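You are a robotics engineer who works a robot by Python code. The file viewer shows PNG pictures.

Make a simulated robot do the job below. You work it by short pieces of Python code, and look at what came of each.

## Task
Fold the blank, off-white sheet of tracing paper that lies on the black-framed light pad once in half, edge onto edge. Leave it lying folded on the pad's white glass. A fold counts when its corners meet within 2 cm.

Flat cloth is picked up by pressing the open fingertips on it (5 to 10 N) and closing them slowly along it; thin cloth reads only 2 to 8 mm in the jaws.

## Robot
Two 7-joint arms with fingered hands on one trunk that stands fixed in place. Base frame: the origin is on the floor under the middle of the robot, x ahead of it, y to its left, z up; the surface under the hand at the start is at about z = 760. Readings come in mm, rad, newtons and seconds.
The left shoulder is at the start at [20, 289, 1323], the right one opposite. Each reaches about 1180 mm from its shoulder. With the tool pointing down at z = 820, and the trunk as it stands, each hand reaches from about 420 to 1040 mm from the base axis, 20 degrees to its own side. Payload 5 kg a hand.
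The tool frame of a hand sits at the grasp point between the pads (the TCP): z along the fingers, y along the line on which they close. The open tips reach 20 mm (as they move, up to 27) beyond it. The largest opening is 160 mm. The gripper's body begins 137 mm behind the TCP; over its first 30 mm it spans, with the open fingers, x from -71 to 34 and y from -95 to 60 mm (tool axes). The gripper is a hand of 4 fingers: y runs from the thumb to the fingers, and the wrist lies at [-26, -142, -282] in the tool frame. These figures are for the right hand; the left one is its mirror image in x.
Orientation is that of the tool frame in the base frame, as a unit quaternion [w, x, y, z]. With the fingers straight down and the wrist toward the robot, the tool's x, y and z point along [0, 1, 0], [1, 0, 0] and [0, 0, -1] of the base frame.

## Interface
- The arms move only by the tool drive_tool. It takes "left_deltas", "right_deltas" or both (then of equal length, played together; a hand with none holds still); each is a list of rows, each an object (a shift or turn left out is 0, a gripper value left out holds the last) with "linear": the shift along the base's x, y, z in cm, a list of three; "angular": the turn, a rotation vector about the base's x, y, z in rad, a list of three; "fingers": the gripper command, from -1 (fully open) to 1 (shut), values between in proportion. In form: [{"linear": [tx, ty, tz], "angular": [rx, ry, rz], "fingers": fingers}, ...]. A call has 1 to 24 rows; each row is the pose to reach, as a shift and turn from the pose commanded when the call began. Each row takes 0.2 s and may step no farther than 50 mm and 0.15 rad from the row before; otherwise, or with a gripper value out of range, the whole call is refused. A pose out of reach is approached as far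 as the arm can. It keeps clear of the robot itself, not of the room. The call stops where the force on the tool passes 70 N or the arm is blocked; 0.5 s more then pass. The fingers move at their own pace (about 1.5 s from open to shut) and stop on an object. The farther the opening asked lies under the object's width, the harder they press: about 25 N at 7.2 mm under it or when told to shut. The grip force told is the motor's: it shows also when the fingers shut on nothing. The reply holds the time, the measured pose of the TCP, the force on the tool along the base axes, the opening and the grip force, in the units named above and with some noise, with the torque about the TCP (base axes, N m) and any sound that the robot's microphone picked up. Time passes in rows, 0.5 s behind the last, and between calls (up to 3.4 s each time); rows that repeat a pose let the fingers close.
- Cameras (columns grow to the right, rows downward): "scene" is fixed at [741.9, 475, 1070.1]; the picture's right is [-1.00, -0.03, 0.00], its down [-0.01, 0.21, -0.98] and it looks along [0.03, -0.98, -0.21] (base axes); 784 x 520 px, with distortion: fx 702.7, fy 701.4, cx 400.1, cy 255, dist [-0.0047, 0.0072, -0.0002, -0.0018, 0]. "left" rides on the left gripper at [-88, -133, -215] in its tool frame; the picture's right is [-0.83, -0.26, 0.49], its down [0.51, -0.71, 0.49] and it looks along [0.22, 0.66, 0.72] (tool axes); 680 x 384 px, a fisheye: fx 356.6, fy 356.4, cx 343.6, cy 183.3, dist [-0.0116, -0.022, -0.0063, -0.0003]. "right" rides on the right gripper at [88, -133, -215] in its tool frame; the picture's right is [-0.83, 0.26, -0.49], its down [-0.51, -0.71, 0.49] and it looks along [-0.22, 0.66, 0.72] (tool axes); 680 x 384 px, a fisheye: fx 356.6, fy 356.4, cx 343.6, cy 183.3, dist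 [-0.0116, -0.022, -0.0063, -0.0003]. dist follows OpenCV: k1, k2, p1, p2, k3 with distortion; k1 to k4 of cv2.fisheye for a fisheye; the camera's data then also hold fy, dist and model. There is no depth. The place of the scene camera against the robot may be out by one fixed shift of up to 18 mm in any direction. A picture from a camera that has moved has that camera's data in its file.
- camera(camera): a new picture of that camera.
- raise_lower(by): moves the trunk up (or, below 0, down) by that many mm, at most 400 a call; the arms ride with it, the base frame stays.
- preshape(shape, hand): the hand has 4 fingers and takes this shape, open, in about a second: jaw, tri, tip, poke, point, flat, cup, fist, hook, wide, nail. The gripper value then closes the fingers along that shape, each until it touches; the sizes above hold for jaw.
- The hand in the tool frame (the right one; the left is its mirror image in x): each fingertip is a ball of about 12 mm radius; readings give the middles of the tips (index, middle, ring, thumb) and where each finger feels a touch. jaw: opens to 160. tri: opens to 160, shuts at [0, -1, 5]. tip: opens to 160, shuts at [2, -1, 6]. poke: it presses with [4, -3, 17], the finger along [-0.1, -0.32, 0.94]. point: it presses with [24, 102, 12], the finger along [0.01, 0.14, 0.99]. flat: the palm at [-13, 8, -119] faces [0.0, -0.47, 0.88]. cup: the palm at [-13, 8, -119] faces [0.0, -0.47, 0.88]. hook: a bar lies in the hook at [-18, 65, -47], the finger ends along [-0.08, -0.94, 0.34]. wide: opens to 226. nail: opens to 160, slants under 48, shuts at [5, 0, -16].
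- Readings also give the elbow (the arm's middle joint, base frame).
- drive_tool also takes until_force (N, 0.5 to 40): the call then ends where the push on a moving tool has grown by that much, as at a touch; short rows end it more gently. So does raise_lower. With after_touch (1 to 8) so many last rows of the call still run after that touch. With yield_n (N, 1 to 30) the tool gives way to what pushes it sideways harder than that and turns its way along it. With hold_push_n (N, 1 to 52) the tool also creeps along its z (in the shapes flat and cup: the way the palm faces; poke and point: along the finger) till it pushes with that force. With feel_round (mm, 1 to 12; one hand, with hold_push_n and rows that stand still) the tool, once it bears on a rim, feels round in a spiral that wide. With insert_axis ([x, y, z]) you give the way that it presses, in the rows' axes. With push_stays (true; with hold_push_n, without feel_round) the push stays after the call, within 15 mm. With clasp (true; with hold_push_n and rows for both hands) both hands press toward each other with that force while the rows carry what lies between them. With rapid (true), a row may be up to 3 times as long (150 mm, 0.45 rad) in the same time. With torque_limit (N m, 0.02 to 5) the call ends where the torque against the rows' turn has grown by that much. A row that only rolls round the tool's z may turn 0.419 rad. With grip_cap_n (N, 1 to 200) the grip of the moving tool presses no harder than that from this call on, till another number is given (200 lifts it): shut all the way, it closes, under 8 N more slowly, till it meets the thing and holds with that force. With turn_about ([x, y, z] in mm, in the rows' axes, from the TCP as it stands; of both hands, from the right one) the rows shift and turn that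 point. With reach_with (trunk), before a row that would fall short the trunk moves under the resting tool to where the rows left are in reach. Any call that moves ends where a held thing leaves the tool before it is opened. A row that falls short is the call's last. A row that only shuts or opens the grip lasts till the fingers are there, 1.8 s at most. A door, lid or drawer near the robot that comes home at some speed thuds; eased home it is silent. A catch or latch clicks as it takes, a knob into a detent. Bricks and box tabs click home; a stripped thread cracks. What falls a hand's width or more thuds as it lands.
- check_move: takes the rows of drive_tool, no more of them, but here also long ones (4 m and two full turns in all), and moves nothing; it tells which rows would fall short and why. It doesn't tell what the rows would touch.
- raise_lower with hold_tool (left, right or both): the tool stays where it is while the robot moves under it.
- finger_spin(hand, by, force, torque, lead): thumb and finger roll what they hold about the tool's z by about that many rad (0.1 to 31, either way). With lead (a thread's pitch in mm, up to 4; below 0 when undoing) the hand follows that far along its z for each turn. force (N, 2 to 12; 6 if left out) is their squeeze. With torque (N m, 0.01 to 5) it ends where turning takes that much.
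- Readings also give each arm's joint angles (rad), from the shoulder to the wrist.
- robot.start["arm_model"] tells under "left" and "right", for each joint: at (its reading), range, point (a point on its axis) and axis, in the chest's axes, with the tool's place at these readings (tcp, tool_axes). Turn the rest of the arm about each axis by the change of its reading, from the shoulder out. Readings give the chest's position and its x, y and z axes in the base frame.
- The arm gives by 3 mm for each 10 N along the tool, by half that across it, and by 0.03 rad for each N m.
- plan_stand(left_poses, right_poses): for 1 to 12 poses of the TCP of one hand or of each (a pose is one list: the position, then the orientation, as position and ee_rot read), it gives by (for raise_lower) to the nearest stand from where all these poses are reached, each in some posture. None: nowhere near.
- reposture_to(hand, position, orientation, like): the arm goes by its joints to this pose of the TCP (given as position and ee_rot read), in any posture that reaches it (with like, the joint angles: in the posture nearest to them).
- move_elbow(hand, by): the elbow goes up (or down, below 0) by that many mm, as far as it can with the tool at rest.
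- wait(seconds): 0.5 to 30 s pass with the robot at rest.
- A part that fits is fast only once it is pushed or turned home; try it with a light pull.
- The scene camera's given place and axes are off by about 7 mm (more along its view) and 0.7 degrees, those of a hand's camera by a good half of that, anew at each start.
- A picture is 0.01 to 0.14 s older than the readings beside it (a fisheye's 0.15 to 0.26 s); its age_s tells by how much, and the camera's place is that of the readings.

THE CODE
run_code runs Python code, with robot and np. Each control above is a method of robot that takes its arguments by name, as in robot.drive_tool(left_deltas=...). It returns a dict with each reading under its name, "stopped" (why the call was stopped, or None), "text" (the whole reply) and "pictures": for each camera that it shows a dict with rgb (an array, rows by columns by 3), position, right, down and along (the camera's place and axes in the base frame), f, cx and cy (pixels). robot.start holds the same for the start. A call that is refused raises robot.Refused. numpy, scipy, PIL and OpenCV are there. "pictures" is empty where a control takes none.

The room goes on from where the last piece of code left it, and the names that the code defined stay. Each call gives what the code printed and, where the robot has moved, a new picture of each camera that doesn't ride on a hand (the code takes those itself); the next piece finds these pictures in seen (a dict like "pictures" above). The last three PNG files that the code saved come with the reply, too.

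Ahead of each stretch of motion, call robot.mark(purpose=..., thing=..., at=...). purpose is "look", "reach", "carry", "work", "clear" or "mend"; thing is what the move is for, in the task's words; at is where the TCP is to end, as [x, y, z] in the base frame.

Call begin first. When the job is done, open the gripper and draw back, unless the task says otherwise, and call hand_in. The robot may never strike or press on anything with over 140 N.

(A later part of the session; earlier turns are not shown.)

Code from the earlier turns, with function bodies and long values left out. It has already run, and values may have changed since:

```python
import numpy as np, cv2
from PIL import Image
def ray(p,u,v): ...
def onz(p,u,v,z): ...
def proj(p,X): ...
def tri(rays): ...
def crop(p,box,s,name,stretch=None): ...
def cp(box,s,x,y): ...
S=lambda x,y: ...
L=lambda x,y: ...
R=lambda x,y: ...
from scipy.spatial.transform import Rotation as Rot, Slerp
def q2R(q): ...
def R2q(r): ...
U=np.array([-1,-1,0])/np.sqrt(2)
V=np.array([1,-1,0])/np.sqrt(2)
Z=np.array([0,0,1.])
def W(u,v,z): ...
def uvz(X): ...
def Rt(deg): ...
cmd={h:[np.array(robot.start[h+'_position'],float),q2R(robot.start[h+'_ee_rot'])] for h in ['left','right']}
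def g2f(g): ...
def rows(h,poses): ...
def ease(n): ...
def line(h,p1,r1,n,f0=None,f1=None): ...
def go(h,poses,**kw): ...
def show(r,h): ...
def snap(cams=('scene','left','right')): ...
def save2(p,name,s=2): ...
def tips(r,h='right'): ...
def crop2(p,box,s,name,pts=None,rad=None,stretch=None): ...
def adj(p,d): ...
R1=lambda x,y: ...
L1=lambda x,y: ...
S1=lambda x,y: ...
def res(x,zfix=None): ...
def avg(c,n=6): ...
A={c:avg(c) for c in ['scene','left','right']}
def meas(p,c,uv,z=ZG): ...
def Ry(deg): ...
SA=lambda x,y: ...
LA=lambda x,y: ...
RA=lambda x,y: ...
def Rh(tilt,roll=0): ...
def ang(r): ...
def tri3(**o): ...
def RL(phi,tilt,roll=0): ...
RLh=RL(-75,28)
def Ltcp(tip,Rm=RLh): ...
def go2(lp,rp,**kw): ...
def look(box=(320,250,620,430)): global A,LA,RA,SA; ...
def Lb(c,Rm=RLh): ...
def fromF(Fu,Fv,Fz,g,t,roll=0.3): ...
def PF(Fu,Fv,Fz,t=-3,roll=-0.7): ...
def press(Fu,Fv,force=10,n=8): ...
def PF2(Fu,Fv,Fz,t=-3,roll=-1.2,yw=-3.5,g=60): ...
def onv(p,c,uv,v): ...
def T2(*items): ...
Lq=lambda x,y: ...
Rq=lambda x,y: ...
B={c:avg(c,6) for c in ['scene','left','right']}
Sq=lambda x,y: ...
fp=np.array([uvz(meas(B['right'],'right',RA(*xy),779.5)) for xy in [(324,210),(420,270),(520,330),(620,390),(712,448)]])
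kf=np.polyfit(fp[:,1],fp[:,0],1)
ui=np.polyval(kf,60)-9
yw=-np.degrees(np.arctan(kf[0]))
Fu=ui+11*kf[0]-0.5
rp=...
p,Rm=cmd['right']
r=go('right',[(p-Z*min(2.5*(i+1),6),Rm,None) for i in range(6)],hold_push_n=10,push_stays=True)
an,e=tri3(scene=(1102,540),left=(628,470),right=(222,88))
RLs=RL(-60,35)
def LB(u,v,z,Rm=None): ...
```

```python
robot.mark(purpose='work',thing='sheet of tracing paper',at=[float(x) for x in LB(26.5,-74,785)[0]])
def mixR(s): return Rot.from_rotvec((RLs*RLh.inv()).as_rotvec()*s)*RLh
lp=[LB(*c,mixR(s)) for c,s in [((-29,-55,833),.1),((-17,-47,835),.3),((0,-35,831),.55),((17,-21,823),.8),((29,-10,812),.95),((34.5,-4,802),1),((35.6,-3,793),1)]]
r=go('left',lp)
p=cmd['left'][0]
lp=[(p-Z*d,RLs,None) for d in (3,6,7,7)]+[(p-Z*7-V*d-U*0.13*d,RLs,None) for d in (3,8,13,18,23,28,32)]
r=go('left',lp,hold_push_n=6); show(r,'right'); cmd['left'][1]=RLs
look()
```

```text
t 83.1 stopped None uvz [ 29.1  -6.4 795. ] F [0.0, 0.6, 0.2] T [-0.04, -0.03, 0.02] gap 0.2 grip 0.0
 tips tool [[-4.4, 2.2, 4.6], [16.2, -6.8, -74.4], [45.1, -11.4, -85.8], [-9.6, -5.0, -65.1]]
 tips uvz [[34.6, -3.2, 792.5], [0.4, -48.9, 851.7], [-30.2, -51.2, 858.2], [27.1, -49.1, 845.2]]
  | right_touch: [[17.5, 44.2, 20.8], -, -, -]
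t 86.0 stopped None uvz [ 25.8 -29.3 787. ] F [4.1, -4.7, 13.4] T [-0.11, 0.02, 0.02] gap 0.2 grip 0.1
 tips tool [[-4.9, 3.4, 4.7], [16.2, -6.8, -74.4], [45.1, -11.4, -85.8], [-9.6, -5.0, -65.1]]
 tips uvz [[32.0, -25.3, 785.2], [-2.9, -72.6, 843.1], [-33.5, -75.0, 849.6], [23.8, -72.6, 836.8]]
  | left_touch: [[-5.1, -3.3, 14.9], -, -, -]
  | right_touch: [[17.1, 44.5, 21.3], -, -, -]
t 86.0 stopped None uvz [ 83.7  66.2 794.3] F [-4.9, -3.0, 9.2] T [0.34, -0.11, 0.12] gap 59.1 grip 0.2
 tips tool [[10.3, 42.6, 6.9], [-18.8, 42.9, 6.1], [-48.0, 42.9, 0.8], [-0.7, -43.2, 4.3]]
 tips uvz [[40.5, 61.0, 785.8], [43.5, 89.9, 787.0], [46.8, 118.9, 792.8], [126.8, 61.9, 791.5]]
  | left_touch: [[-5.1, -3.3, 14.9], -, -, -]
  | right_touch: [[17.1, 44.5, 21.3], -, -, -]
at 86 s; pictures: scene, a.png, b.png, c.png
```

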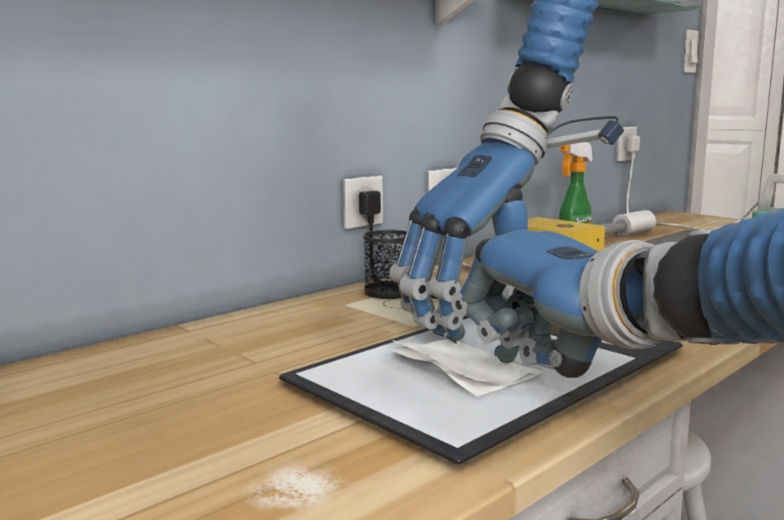

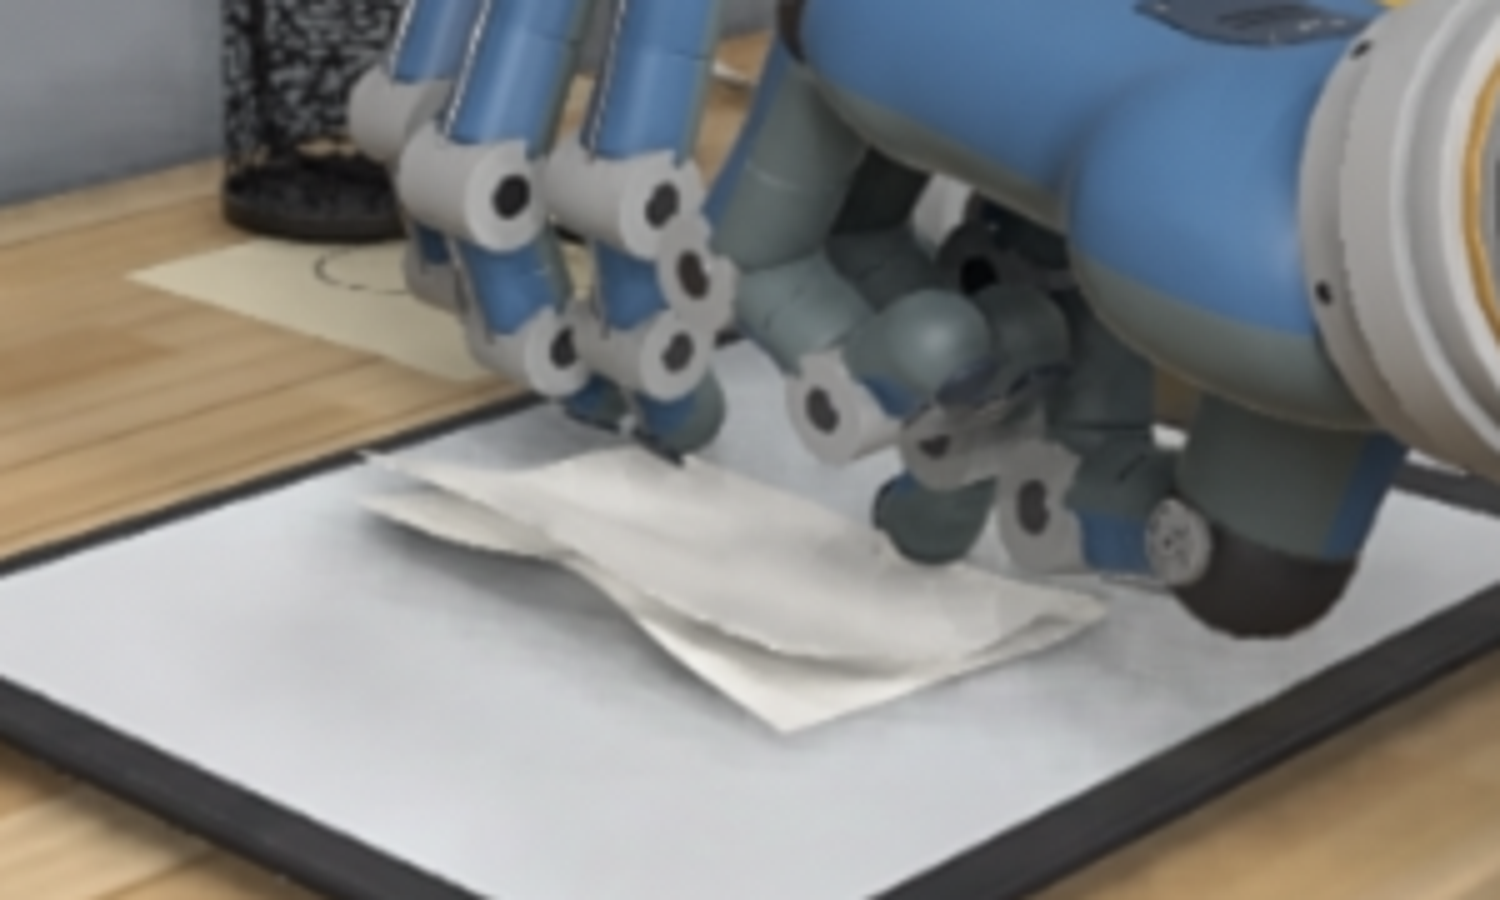

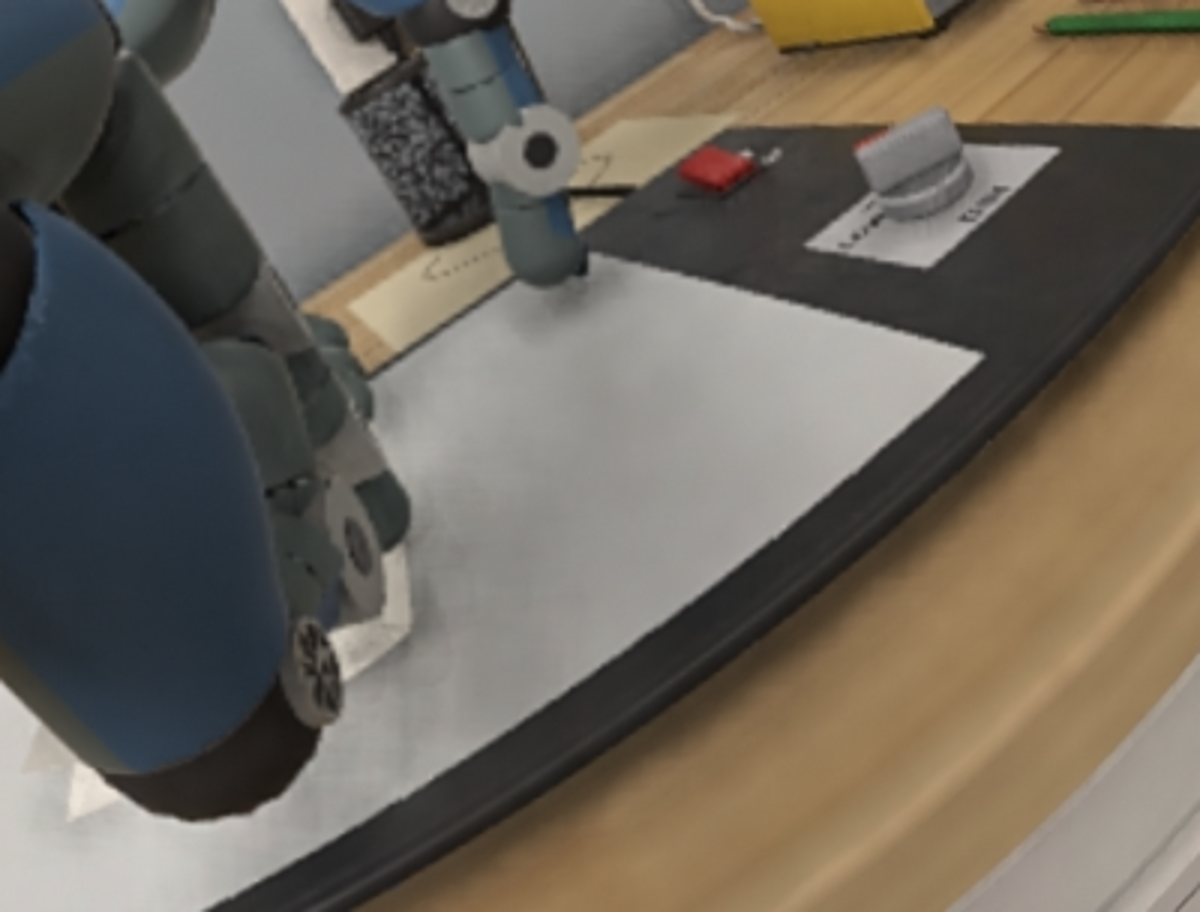

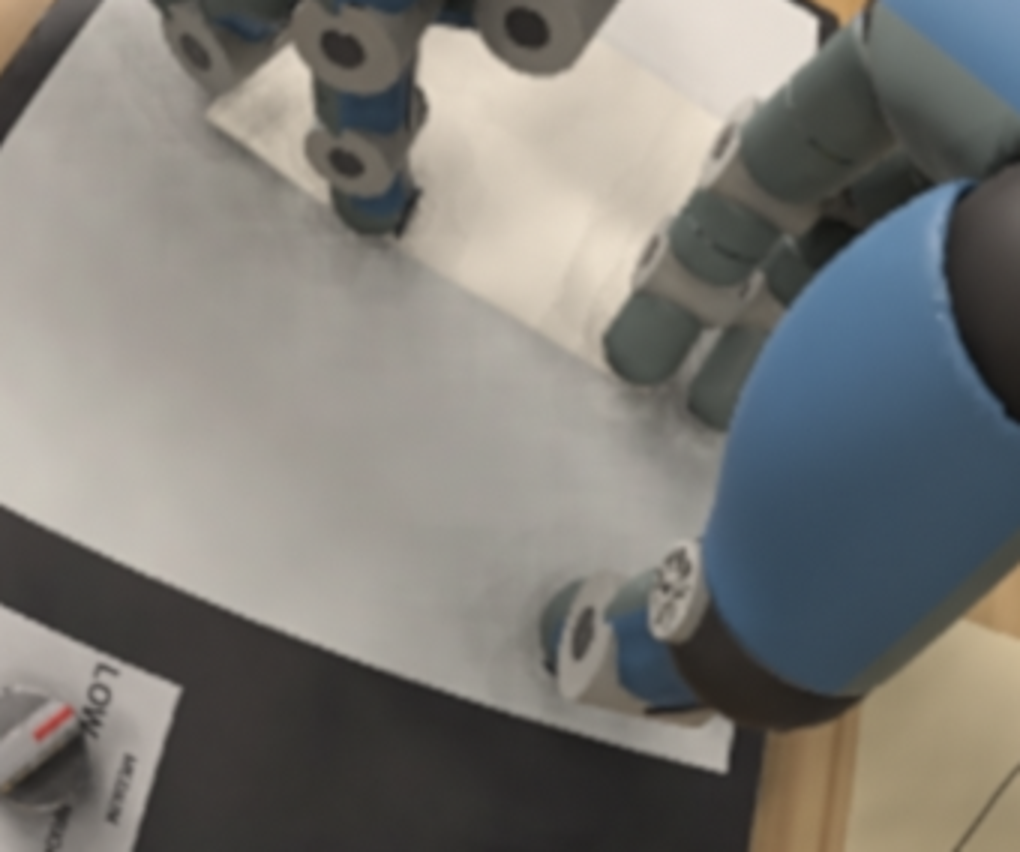

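```python
p=cmd['left'][0]
lp=[(p-V*d-U*0.13*d,RLs,None) for d in (5,10,15,20,25,30,35,39,42,43)]
r=go('left',lp,hold_push_n=8); cmd['left'][1]=RLs
look(); Image.open('a.png').save('d.png')
p=cmd['left'][0]
robot.mark(purpose='work',thing='sheet of tracing paper',at=[float(x) for x in p+Z*45])
r=go('left',[(p+Z*d+V*e,RLs,None) for d,e in ((2,3),(6,5),(14,5),(25,4),(36,2),(43,0),(45,0))]); show(r,'right')
look(); Image.open('d.png').save('b.png')
```

```text
t 88.7 stopped None uvz [ 17.8 -71.  786.3] F [12.4, -6.2, 16.4] T [-0.25, -0.06, 0.12] gap 0.2 grip 0.1
 tips tool [[-10.3, 2.0, 5.6], [16.2, -6.8, -74.4], [45.1, -11.4, -85.8], [-9.6, -5.0, -65.1]]
 tips uvz [[29.0, -68.9, 783.0], [-10.7, -114.6, 842.2], [-41.4, -117.2, 848.7], [16.0, -114.6, 835.8]]
  | left_touch: [[-10.9, -5.3, 14.6], -, -, -]
  | right_touch: [[17.4, 42.6, 21.4], -, -, -]
t 91.7 stopped None uvz [ 20.4 -77.3 821.9] F [0.4, 0.0, 0.5] T [-0.01, 0.02, 0.03] gap 0.2 grip 0.0
 tips tool [[-5.7, 1.2, 4.8], [16.2, -6.8, -74.4], [45.1, -11.4, -85.8], [-9.6, -5.0, -65.1]]
 tips uvz [[26.9, -75.1, 818.7], [-8.1, -119.9, 878.6], [-38.7, -122.4, 885.0], [18.6, -120.0, 872.1]]
  | right_touch: [[17.2, 44.2, 21.1], -, -, -]
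t 91.7 stopped None uvz [ 83.9  67.  794.6] F [-3.2, -2.0, 7.5] T [0.33, -0.14, 0.15] gap 59.5 grip 0.0
 tips tool [[11.3, 42.7, 5.6], [-18.8, 42.9, 6.1], [-48.0, 42.9, 0.8], [-0.7, -43.2, 4.3]]
 tips uvz [[40.4, 60.7, 787.4], [43.7, 90.7, 787.4], [46.9, 119.6, 793.3], [127.1, 62.8, 791.8]]
  | right_touch: [[17.2, 44.2, 21.1], -, -, -]
at 92 s; pictures: scene, a.png, c.png, b.png
```

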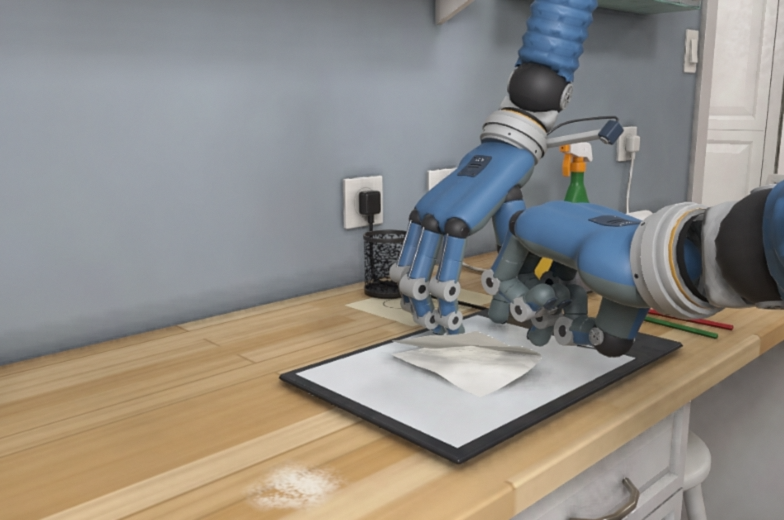

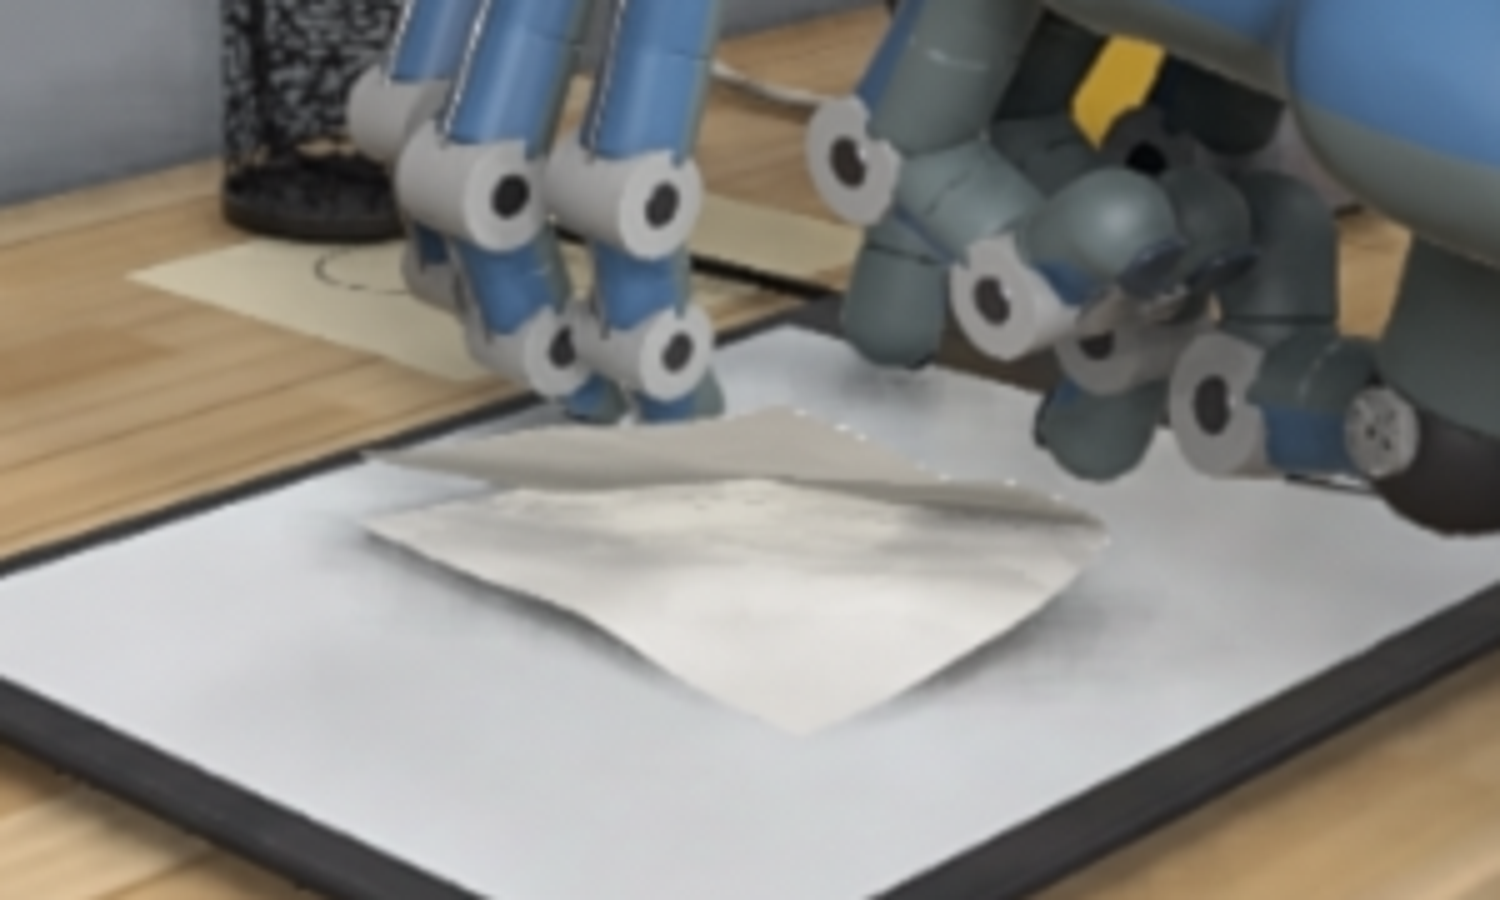

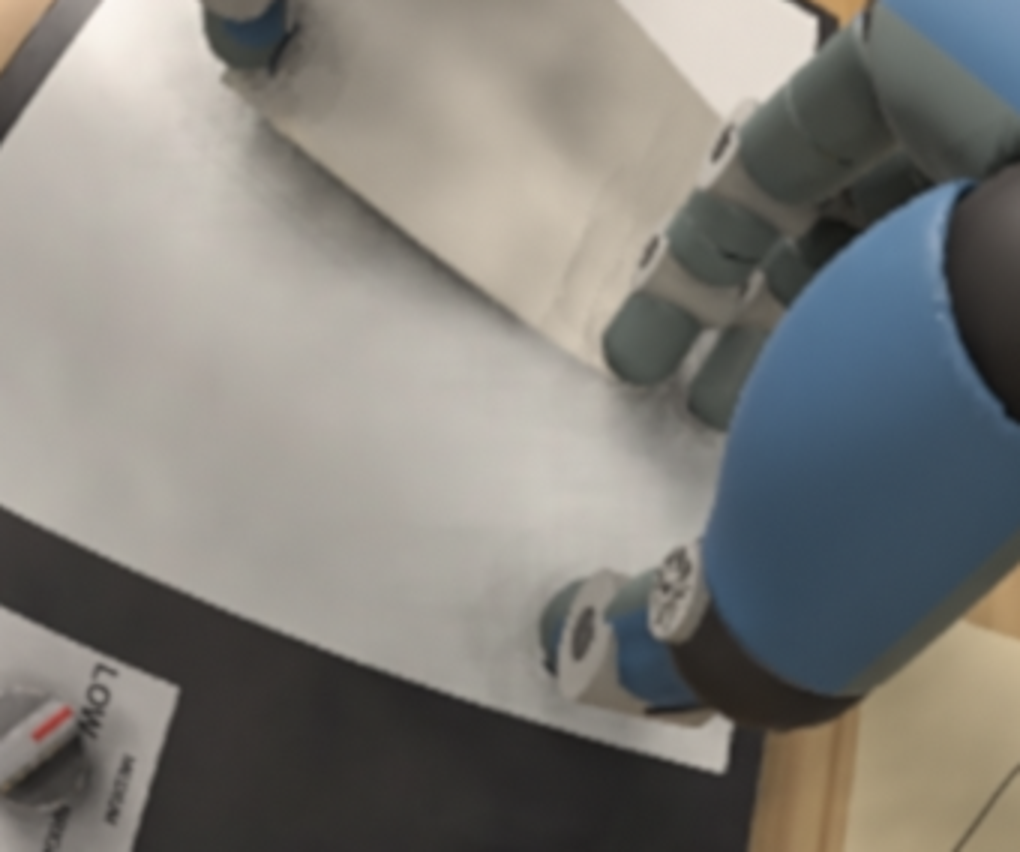

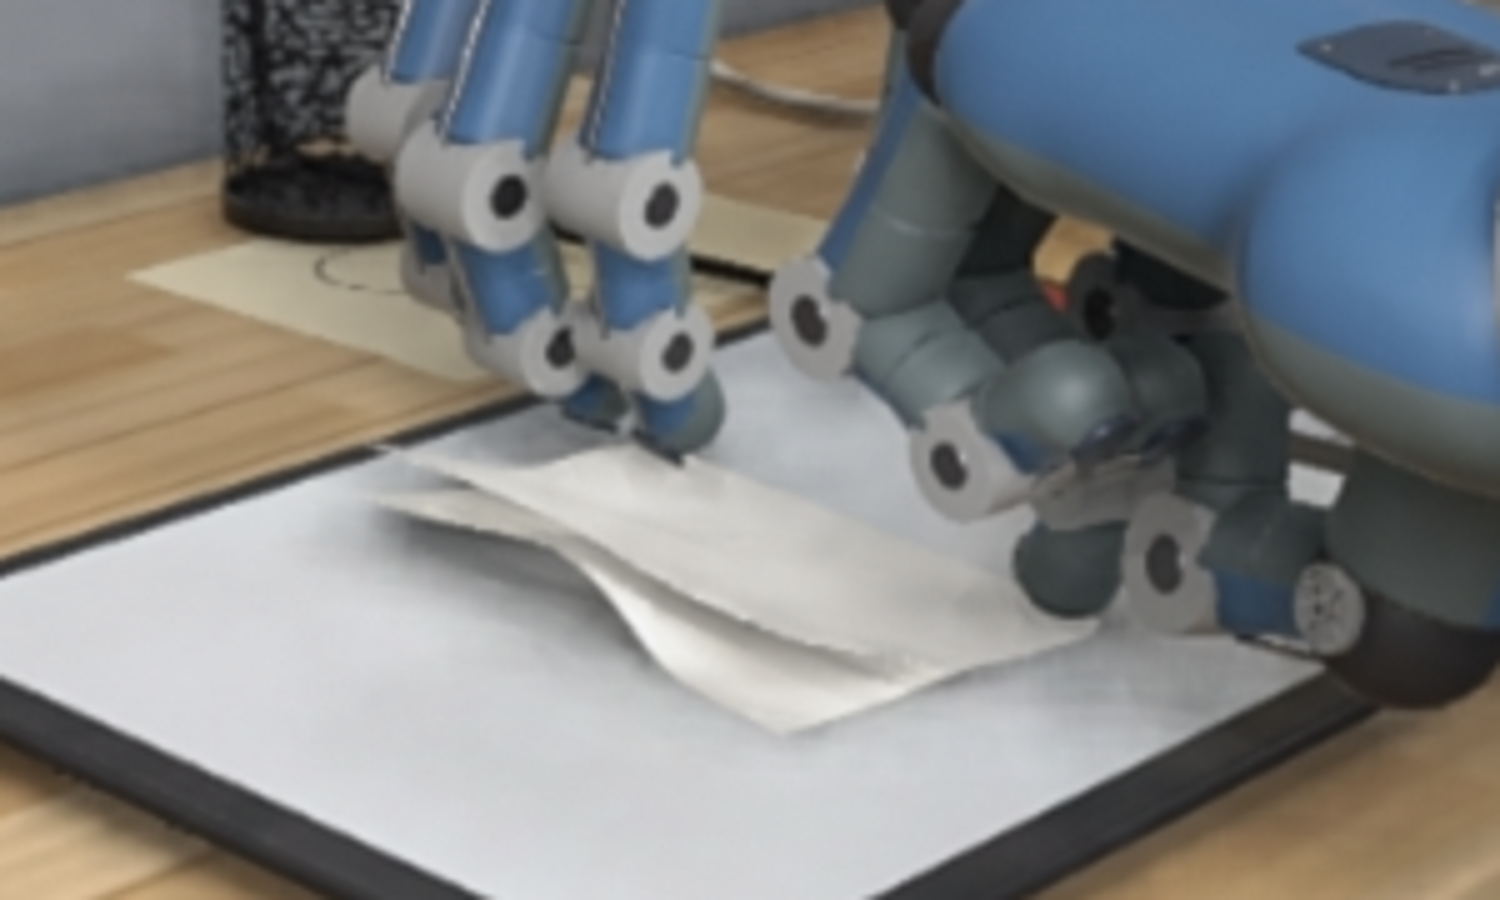

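```python
B={c:avg(c,10) for c in ['scene','left','right']}
crop2(B['scene'],(385,315,555,405),9,'a.png',stretch=(110,232)); Sq=lambda x,y:cp((385,315),9,x,y)
save2(B['left'],'b.png'); save2(B['right'],'c.png')
print('bottom near',uvz(meas(B['scene'],'scene',SA(800,738),773.5)),'bottom far',onv(B['scene'],'scene',SA(358,522),78))
print('top near',onv(B['scene'],'scene',SA(795,408),-64),'top far',onv(B['scene'],'scene',SA(360,454),78),'apex',onv(B['scene'],'scene',SA(1110,540),-75))
```

```text
bottom near [-65.6 -68.6 773.5] bottom far [-49.7  78.  776.6]
top near [-63.7 -64.  841.7] top far [-48.9  78.  793.2] apex [ 31.  -75.  791.6]
at 92 s; pictures: a.png, b.png, c.png
```

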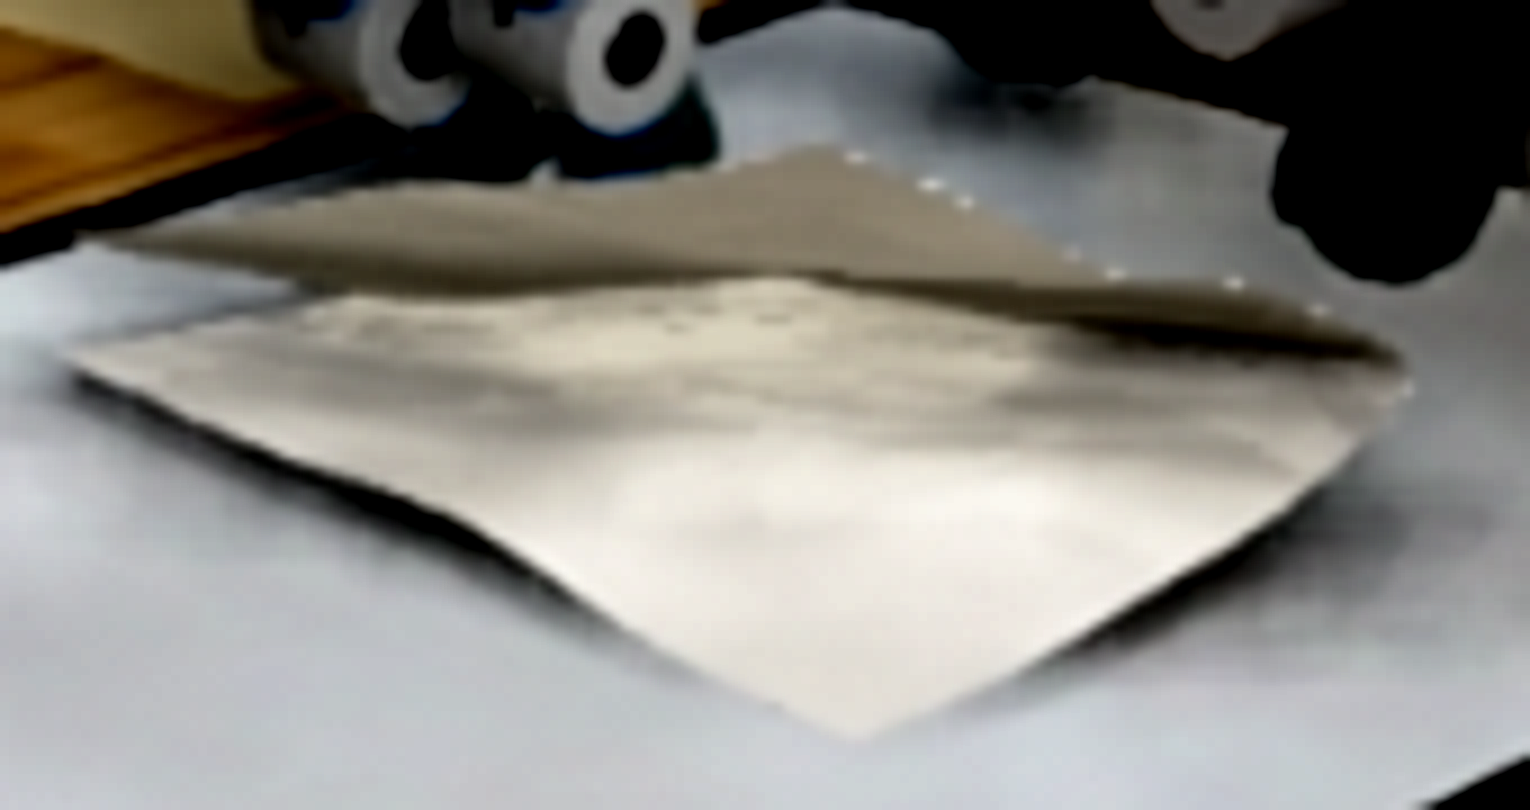

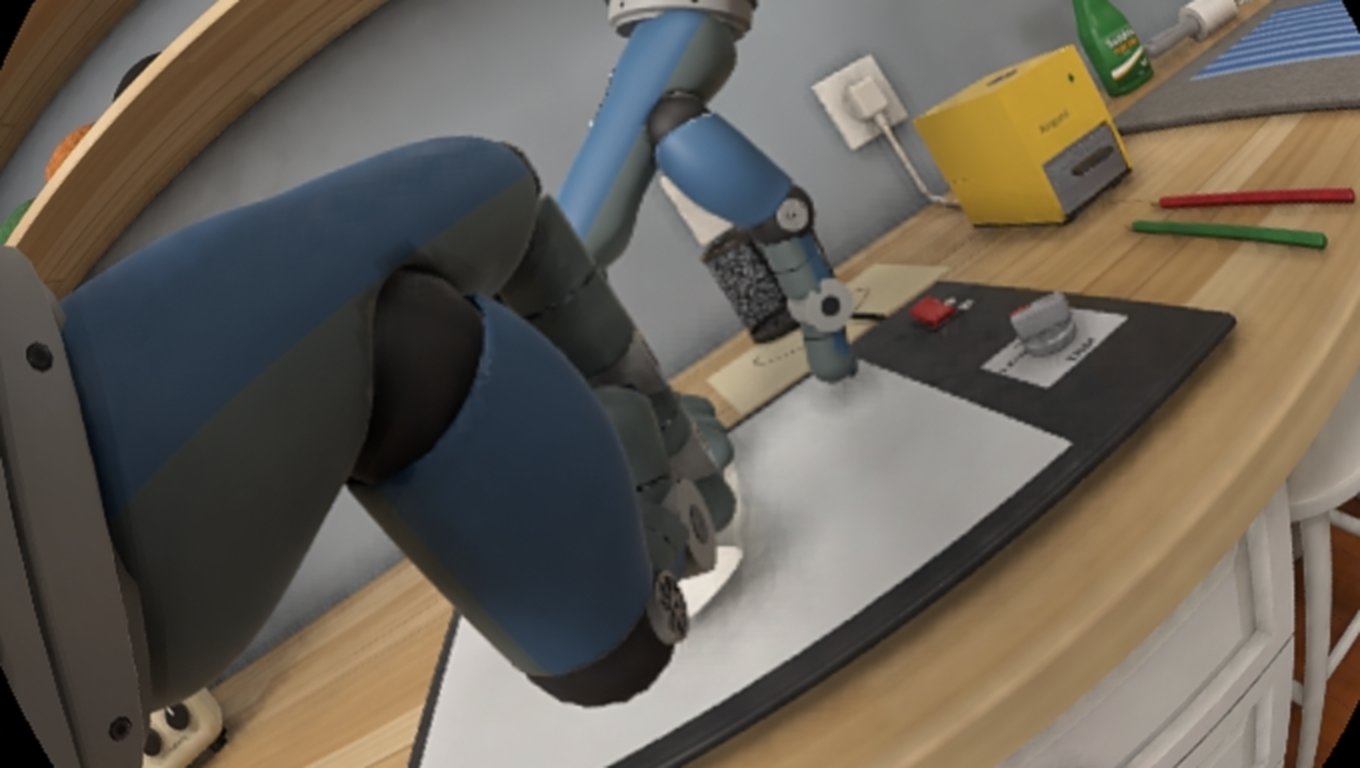

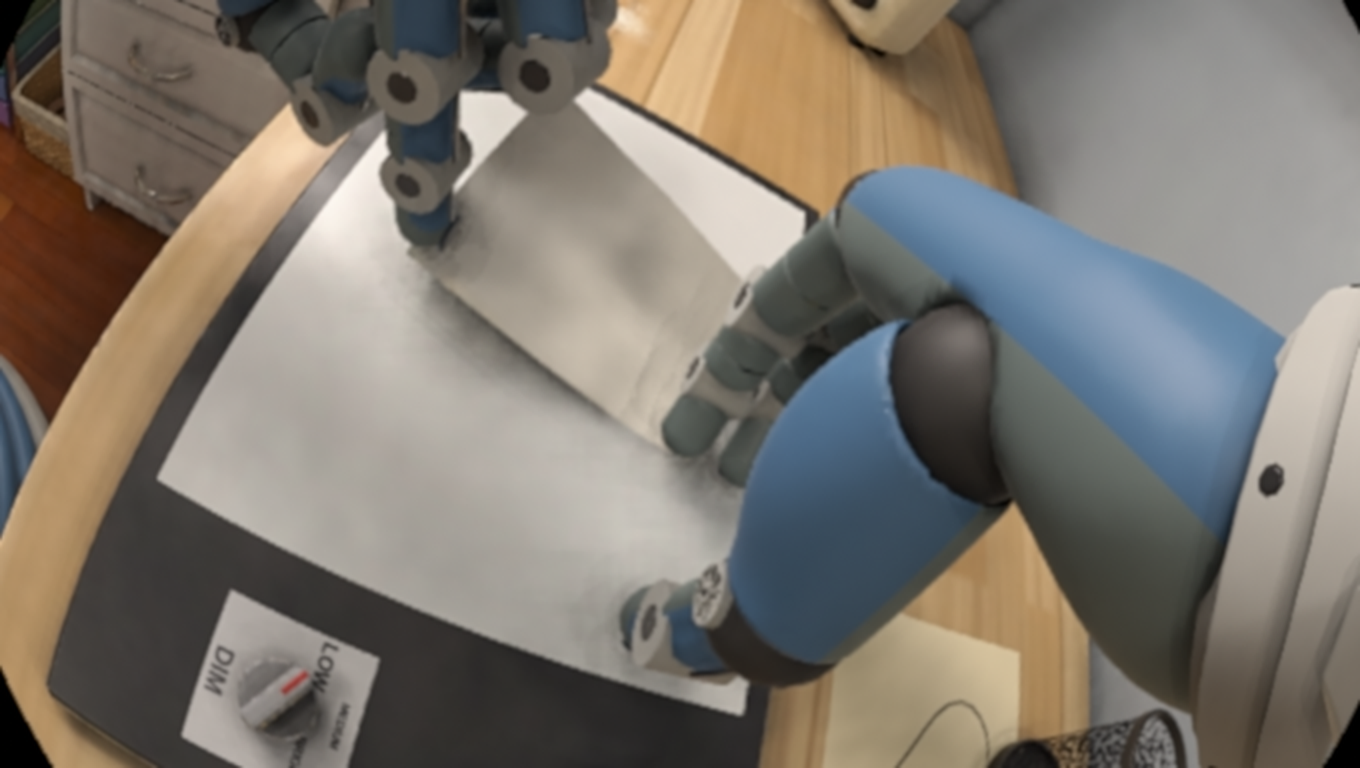

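```python
RLv=RL(-52,35)
def mix(Ra,Rb,s): return Rot.from_rotvec((Rb*Ra.inv()).as_rotvec()*s)*Ra
cmd['left']=[np.array(r['left_position']),RLs]
robot.mark(purpose='mend',thing='sheet of tracing paper',at=[float(x) for x in LB(-42,-51,785,RLv)[0]])
lp=[LB(*c,mix(RLs,RLv,s)) for c,s in [((20,-72,824),.1),((8,-67,831),.25),((-7,-61,836),.45),((-21,-56,835),.65),((-32,-53,827),.8),((-39,-51,814),.95),((-42,-51,802),1),((-42,-51,793),1)]]
r=go('left',lp)
p=cmd['left'][0]
r=go('left',[(p-Z*d,RLv,None) for d in (3,5,6,6)],hold_push_n=3,push_stays=True); cmd['left'][1]=RLv
show(r,'right')
yw=-7.4
cmd['right']=[np.array(r['right_position']),PF2(40,72,790,yw=-6.9,roll=1)[1]]
rp=[PF2(40,72,793,yw=yw,roll=1),PF2(39,68,803,yw=yw,roll=0.5),PF2(33,54,810,yw=yw,roll=0),PF2(22,32,812,yw=yw,roll=-0.5),PF2(9,13,811,yw=yw,roll=-0.8),PF2(-1,2,808,yw=yw,roll=-1),PF2(-5,-1,805,yw=yw,roll=-1)]
print(robot.check_move(right_deltas=rows('right',rp))['text'])
robot.mark(purpose='mend',thing='sheet of tracing paper',at=[float(x) for x in PF2(-6,-1,787,yw=yw)[0]])
r=go('right',rp); show(r,'left')
look()
```

```text
t 93.9 stopped None uvz [-47.7 -53.4 793.6] F [0.5, -0.9, 0.3] T [0.0, 0.0, 0.0] gap 0.2 grip 0.0
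 tips tool [[-5.7, 1.2, 4.8], [16.2, -6.8, -74.4], [45.1, -11.4, -85.8], [-9.6, -5.0, -65.1]]
 tips uvz [[-41.6, -50.4, 790.4], [-70.3, -99.6, 850.2], [-100.3, -106.2, 856.6], [-43.8, -96.1, 843.8]]
  | right_touch: [[16.7, 44.4, 20.2], -, -, -]
t 94.8 stopped None uvz [-50.5 -49.6 788.3] F [-0.5, 0.3, 4.7] T [-0.01, 0.04, 0.0] gap 0.2 grip 0.1
 tips tool [[-5.7, 1.2, 4.8], [16.2, -6.8, -74.4], [45.1, -11.4, -85.8], [-9.6, -5.0, -65.1]]
 tips uvz [[-44.3, -46.6, 785.1], [-73.2, -95.9, 844.8], [-103.2, -102.5, 851.1], [-46.7, -92.4, 838.5]]
  | right_touch: [[16.8, 44.3, 21.3], -, -, -]
t 94.8 stopped None uvz [ 83.9  66.  795. ] F [-2.9, -2.0, 11.4] T [0.35, -0.18, 0.01] gap 58.2 grip 0.1
 tips tool [[10.8, 42.3, 6.6], [-18.8, 42.9, 6.1], [-48.0, 42.9, 0.8], [-0.7, -43.2, 4.3]]
 tips uvz [[40.8, 60.3, 786.9], [43.7, 89.8, 787.9], [46.9, 118.7, 793.7], [127.0, 61.8, 792.1]]
  | right_touch: [[16.8, 44.3, 21.3], -, -, -]
every row is in reach
right fingertips at the last pose, as now bent (base frame): [[686.0, -265.0, 799.0], [705.0, -288.0, 800.0], [723.0, -311.0, 805.0], [626.0, -326.0, 805.0]]
t 96.7 stopped None uvz [ 37.7  -6.7 808.2] F [0.5, 0.5, 0.8] T [0.02, 0.01, -0.01] gap 60.3 grip 0.0
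 tips tool [[10.2, 42.0, 6.1], [-18.8, 42.9, 6.1], [-48.0, 42.9, 0.8], [-0.7, -43.2, 4.3]]
 tips uvz [[-4.9, -11.5, 800.1], [-2.0, 17.4, 799.5], [1.6, 46.4, 804.4], [80.8, -11.7, 806.2]]
t 96.7 stopped None uvz [-50.4 -50.1 788.3] F [-1.3, 0.6, 3.7] T [0.01, 0.02, 0.02] gap 0.2 grip 0.0
 tips tool [[-5.7, 1.2, 4.8], [16.2, -6.8, -74.4], [45.1, -11.4, -85.8], [-9.7, -6.2, -63.4]]
 tips uvz [[-44.3, -47.1, 785.1], [-73.2, -96.3, 844.8], [-103.3, -102.9, 851.1], [-46.6, -92.8, 836.4]]
at 97 s; pictures: scene, a.png, b.png, c.png
```

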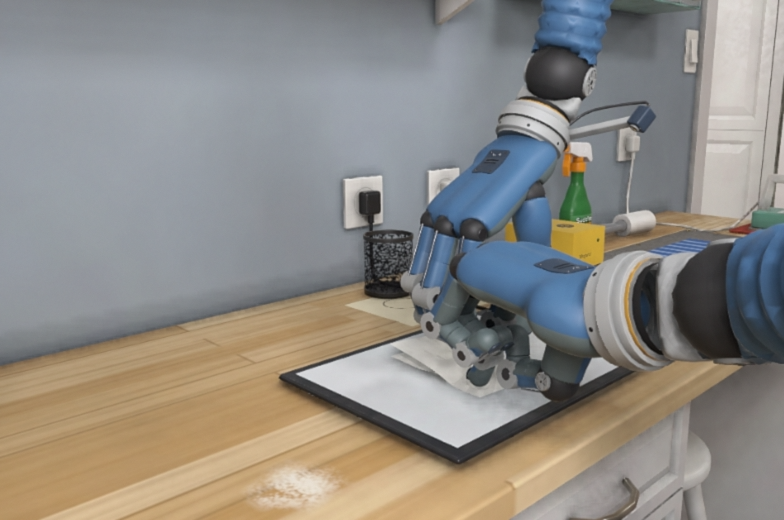

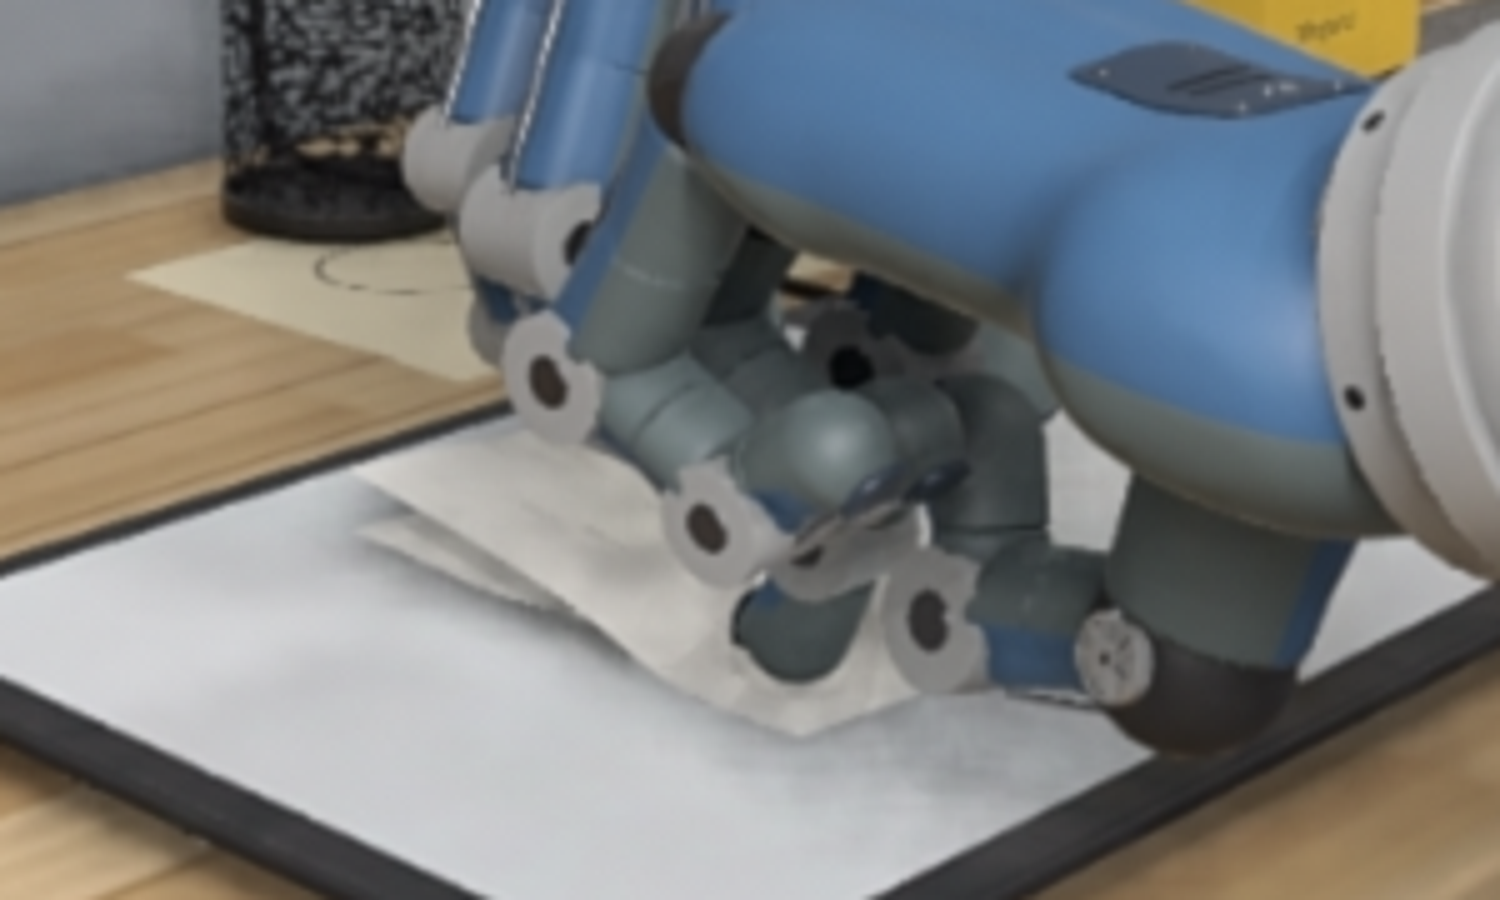

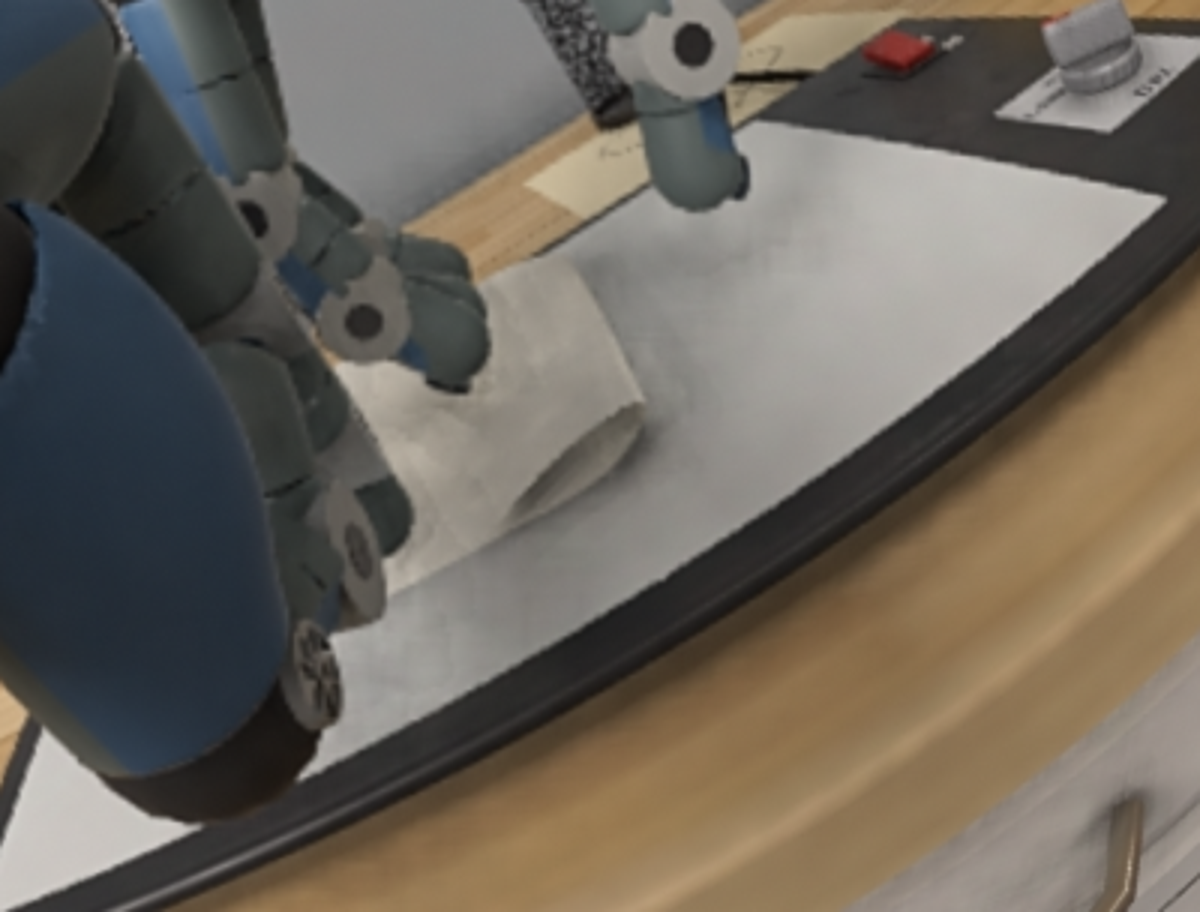

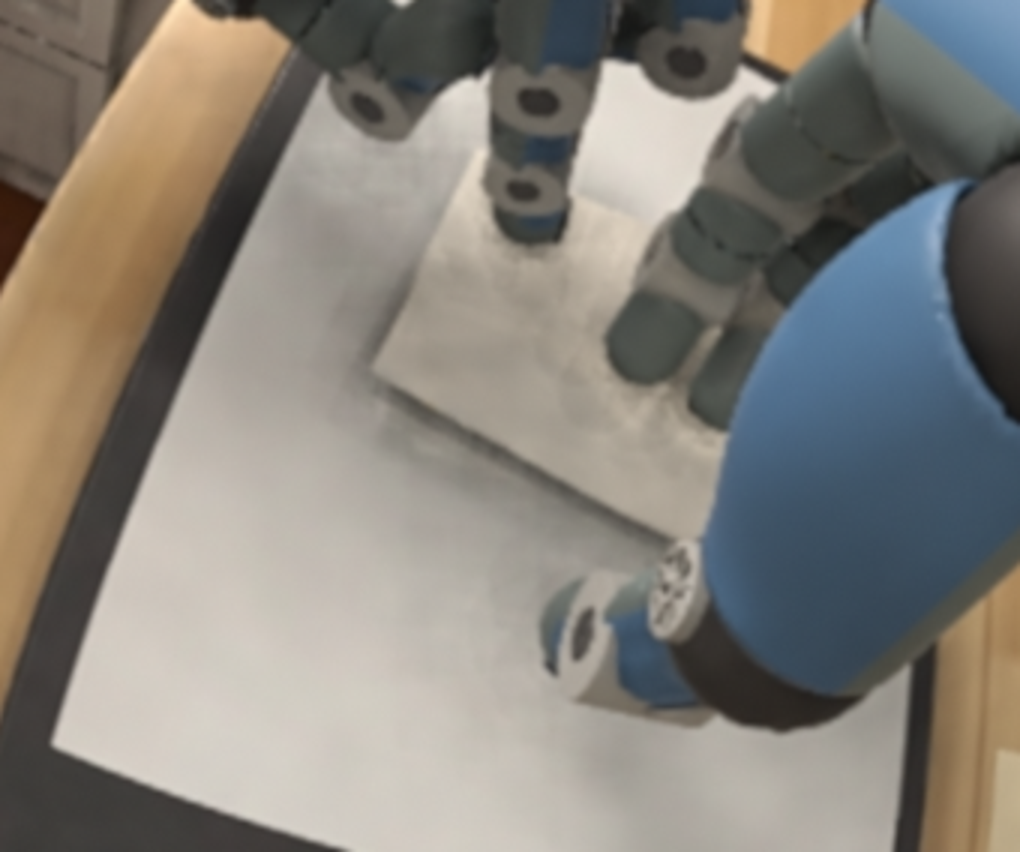

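```python
print('apex near',tri3(left=(645,403),right=(372,370)))
print([uvz(meas(A['right'],'right',RA(*xy),785)).tolist() for xy in [(372,372),(520,458),(670,540)]],uvz(meas(A['left'],'left',LA(562,255),785)))
def side(box=(340,140,500,290),s=7,name='b.png',st=(95,215),n=8):
    global B,Lq
    B={c:avg(c,n) for c in ['scene','left','right']}
    crop2(B['left'],box,s,name,stretch=st); Lq=lambda x,y:cp(box,s,x,y)
side(name='d.png')
r=go('right',[PF2(-6,-1,800,yw=yw,roll=-1),PF2(-6,-1,795,yw=yw,roll=-1)])
p,Rm=cmd['right']
r=go('right',[(p-Z*min(2*(i+1),4),Rm,None) for i in range(4)],hold_push_n=5,push_stays=True); ang(r); cmd['right'][1]=Rm
p=np.array(r['left_position']); cmd['left'][0]=p
r=go('left',[(p+Z*d-V*e,RLv,None) for d,e in ((3,0),(9,1),(18,4),(27,9),(33,14),(35,16))]); show(r,'right')
look(); side()
```

```text
apex near (array([ 30.7, -79. , 785.9]), [0.7, 0.7])
[[30.0, -78.4, 785.0], [37.5, -34.4, 785.0], [45.4, 12.1, 785.0]] [ 47.1  59.1 785. ]
t 97.4 stopped None uvz [ 36.8  -5.8 797.7] F [0.8, -0.3, 0.1] T [0.0, 0.02, 0.01] gap 60.3 grip 0.0
 tips tool [[10.2, 42.0, 6.1], [-18.8, 42.9, 6.1], [-48.0, 42.9, 0.8], [-0.7, -43.2, 4.3]]
 tips uvz [[-5.9, -10.6, 789.6], [-2.9, 18.3, 789.0], [0.6, 47.3, 793.8], [79.8, -10.8, 795.6]]
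t 98.9 stopped None uvz [ 34.9  -5.9 795.5] F [-0.7, -1.6, 8.1] T [0.22, -0.22, -0.01] gap 57.4 grip 0.1
 tips tool [[10.5, 40.3, 7.0], [-19.9, 41.9, 5.5], [-48.0, 42.9, 0.8], [-0.7, -43.2, 4.3]]
 tips uvz [[-6.1, -11.3, 787.1], [-3.8, 19.1, 788.0], [-1.3, 47.2, 792.1], [78.0, -10.9, 792.9]]
  | left_mean force: [-0.7, 0.48, 2.97]
  | right_mean force: [-1.23, 0.11, 7.23]
tilt -2.25 roll -1.16 | torque V 0.311 U 0.000 | force U 0.8 V -0.9 Z 7.2
t 100.7 stopped None uvz [-49.4 -66.7 822.5] F [0.4, 0.2, 0.2] T [0.0, 0.01, 0.0] gap 0.2 grip 0.1
 tips tool [[-5.1, 1.4, 4.6], [16.2, -6.8, -74.4], [45.1, -11.4, -85.8], [-9.6, -4.9, -65.2]]
 tips uvz [[-43.9, -63.5, 819.6], [-71.8, -113.0, 879.0], [-101.7, -119.8, 885.5], [-45.3, -109.4, 872.8]]
t 100.7 stopped None uvz [ 34.9  -5.4 795.6] F [1.1, -0.1, 3.5] T [-0.01, -0.16, -0.02] gap 59.2 grip 0.1
 tips tool [[11.3, 42.3, 6.4], [-18.9, 41.9, 6.8], [-48.0, 42.9, 0.8], [-0.7, -43.2, 4.3]]
 tips uvz [[-8.3, -11.1, 787.5], [-3.8, 18.8, 786.7], [-1.1, 47.8, 792.2], [77.9, -10.6, 793.2]]
at 101 s; pictures: scene, a.png, c.png, b.png
```

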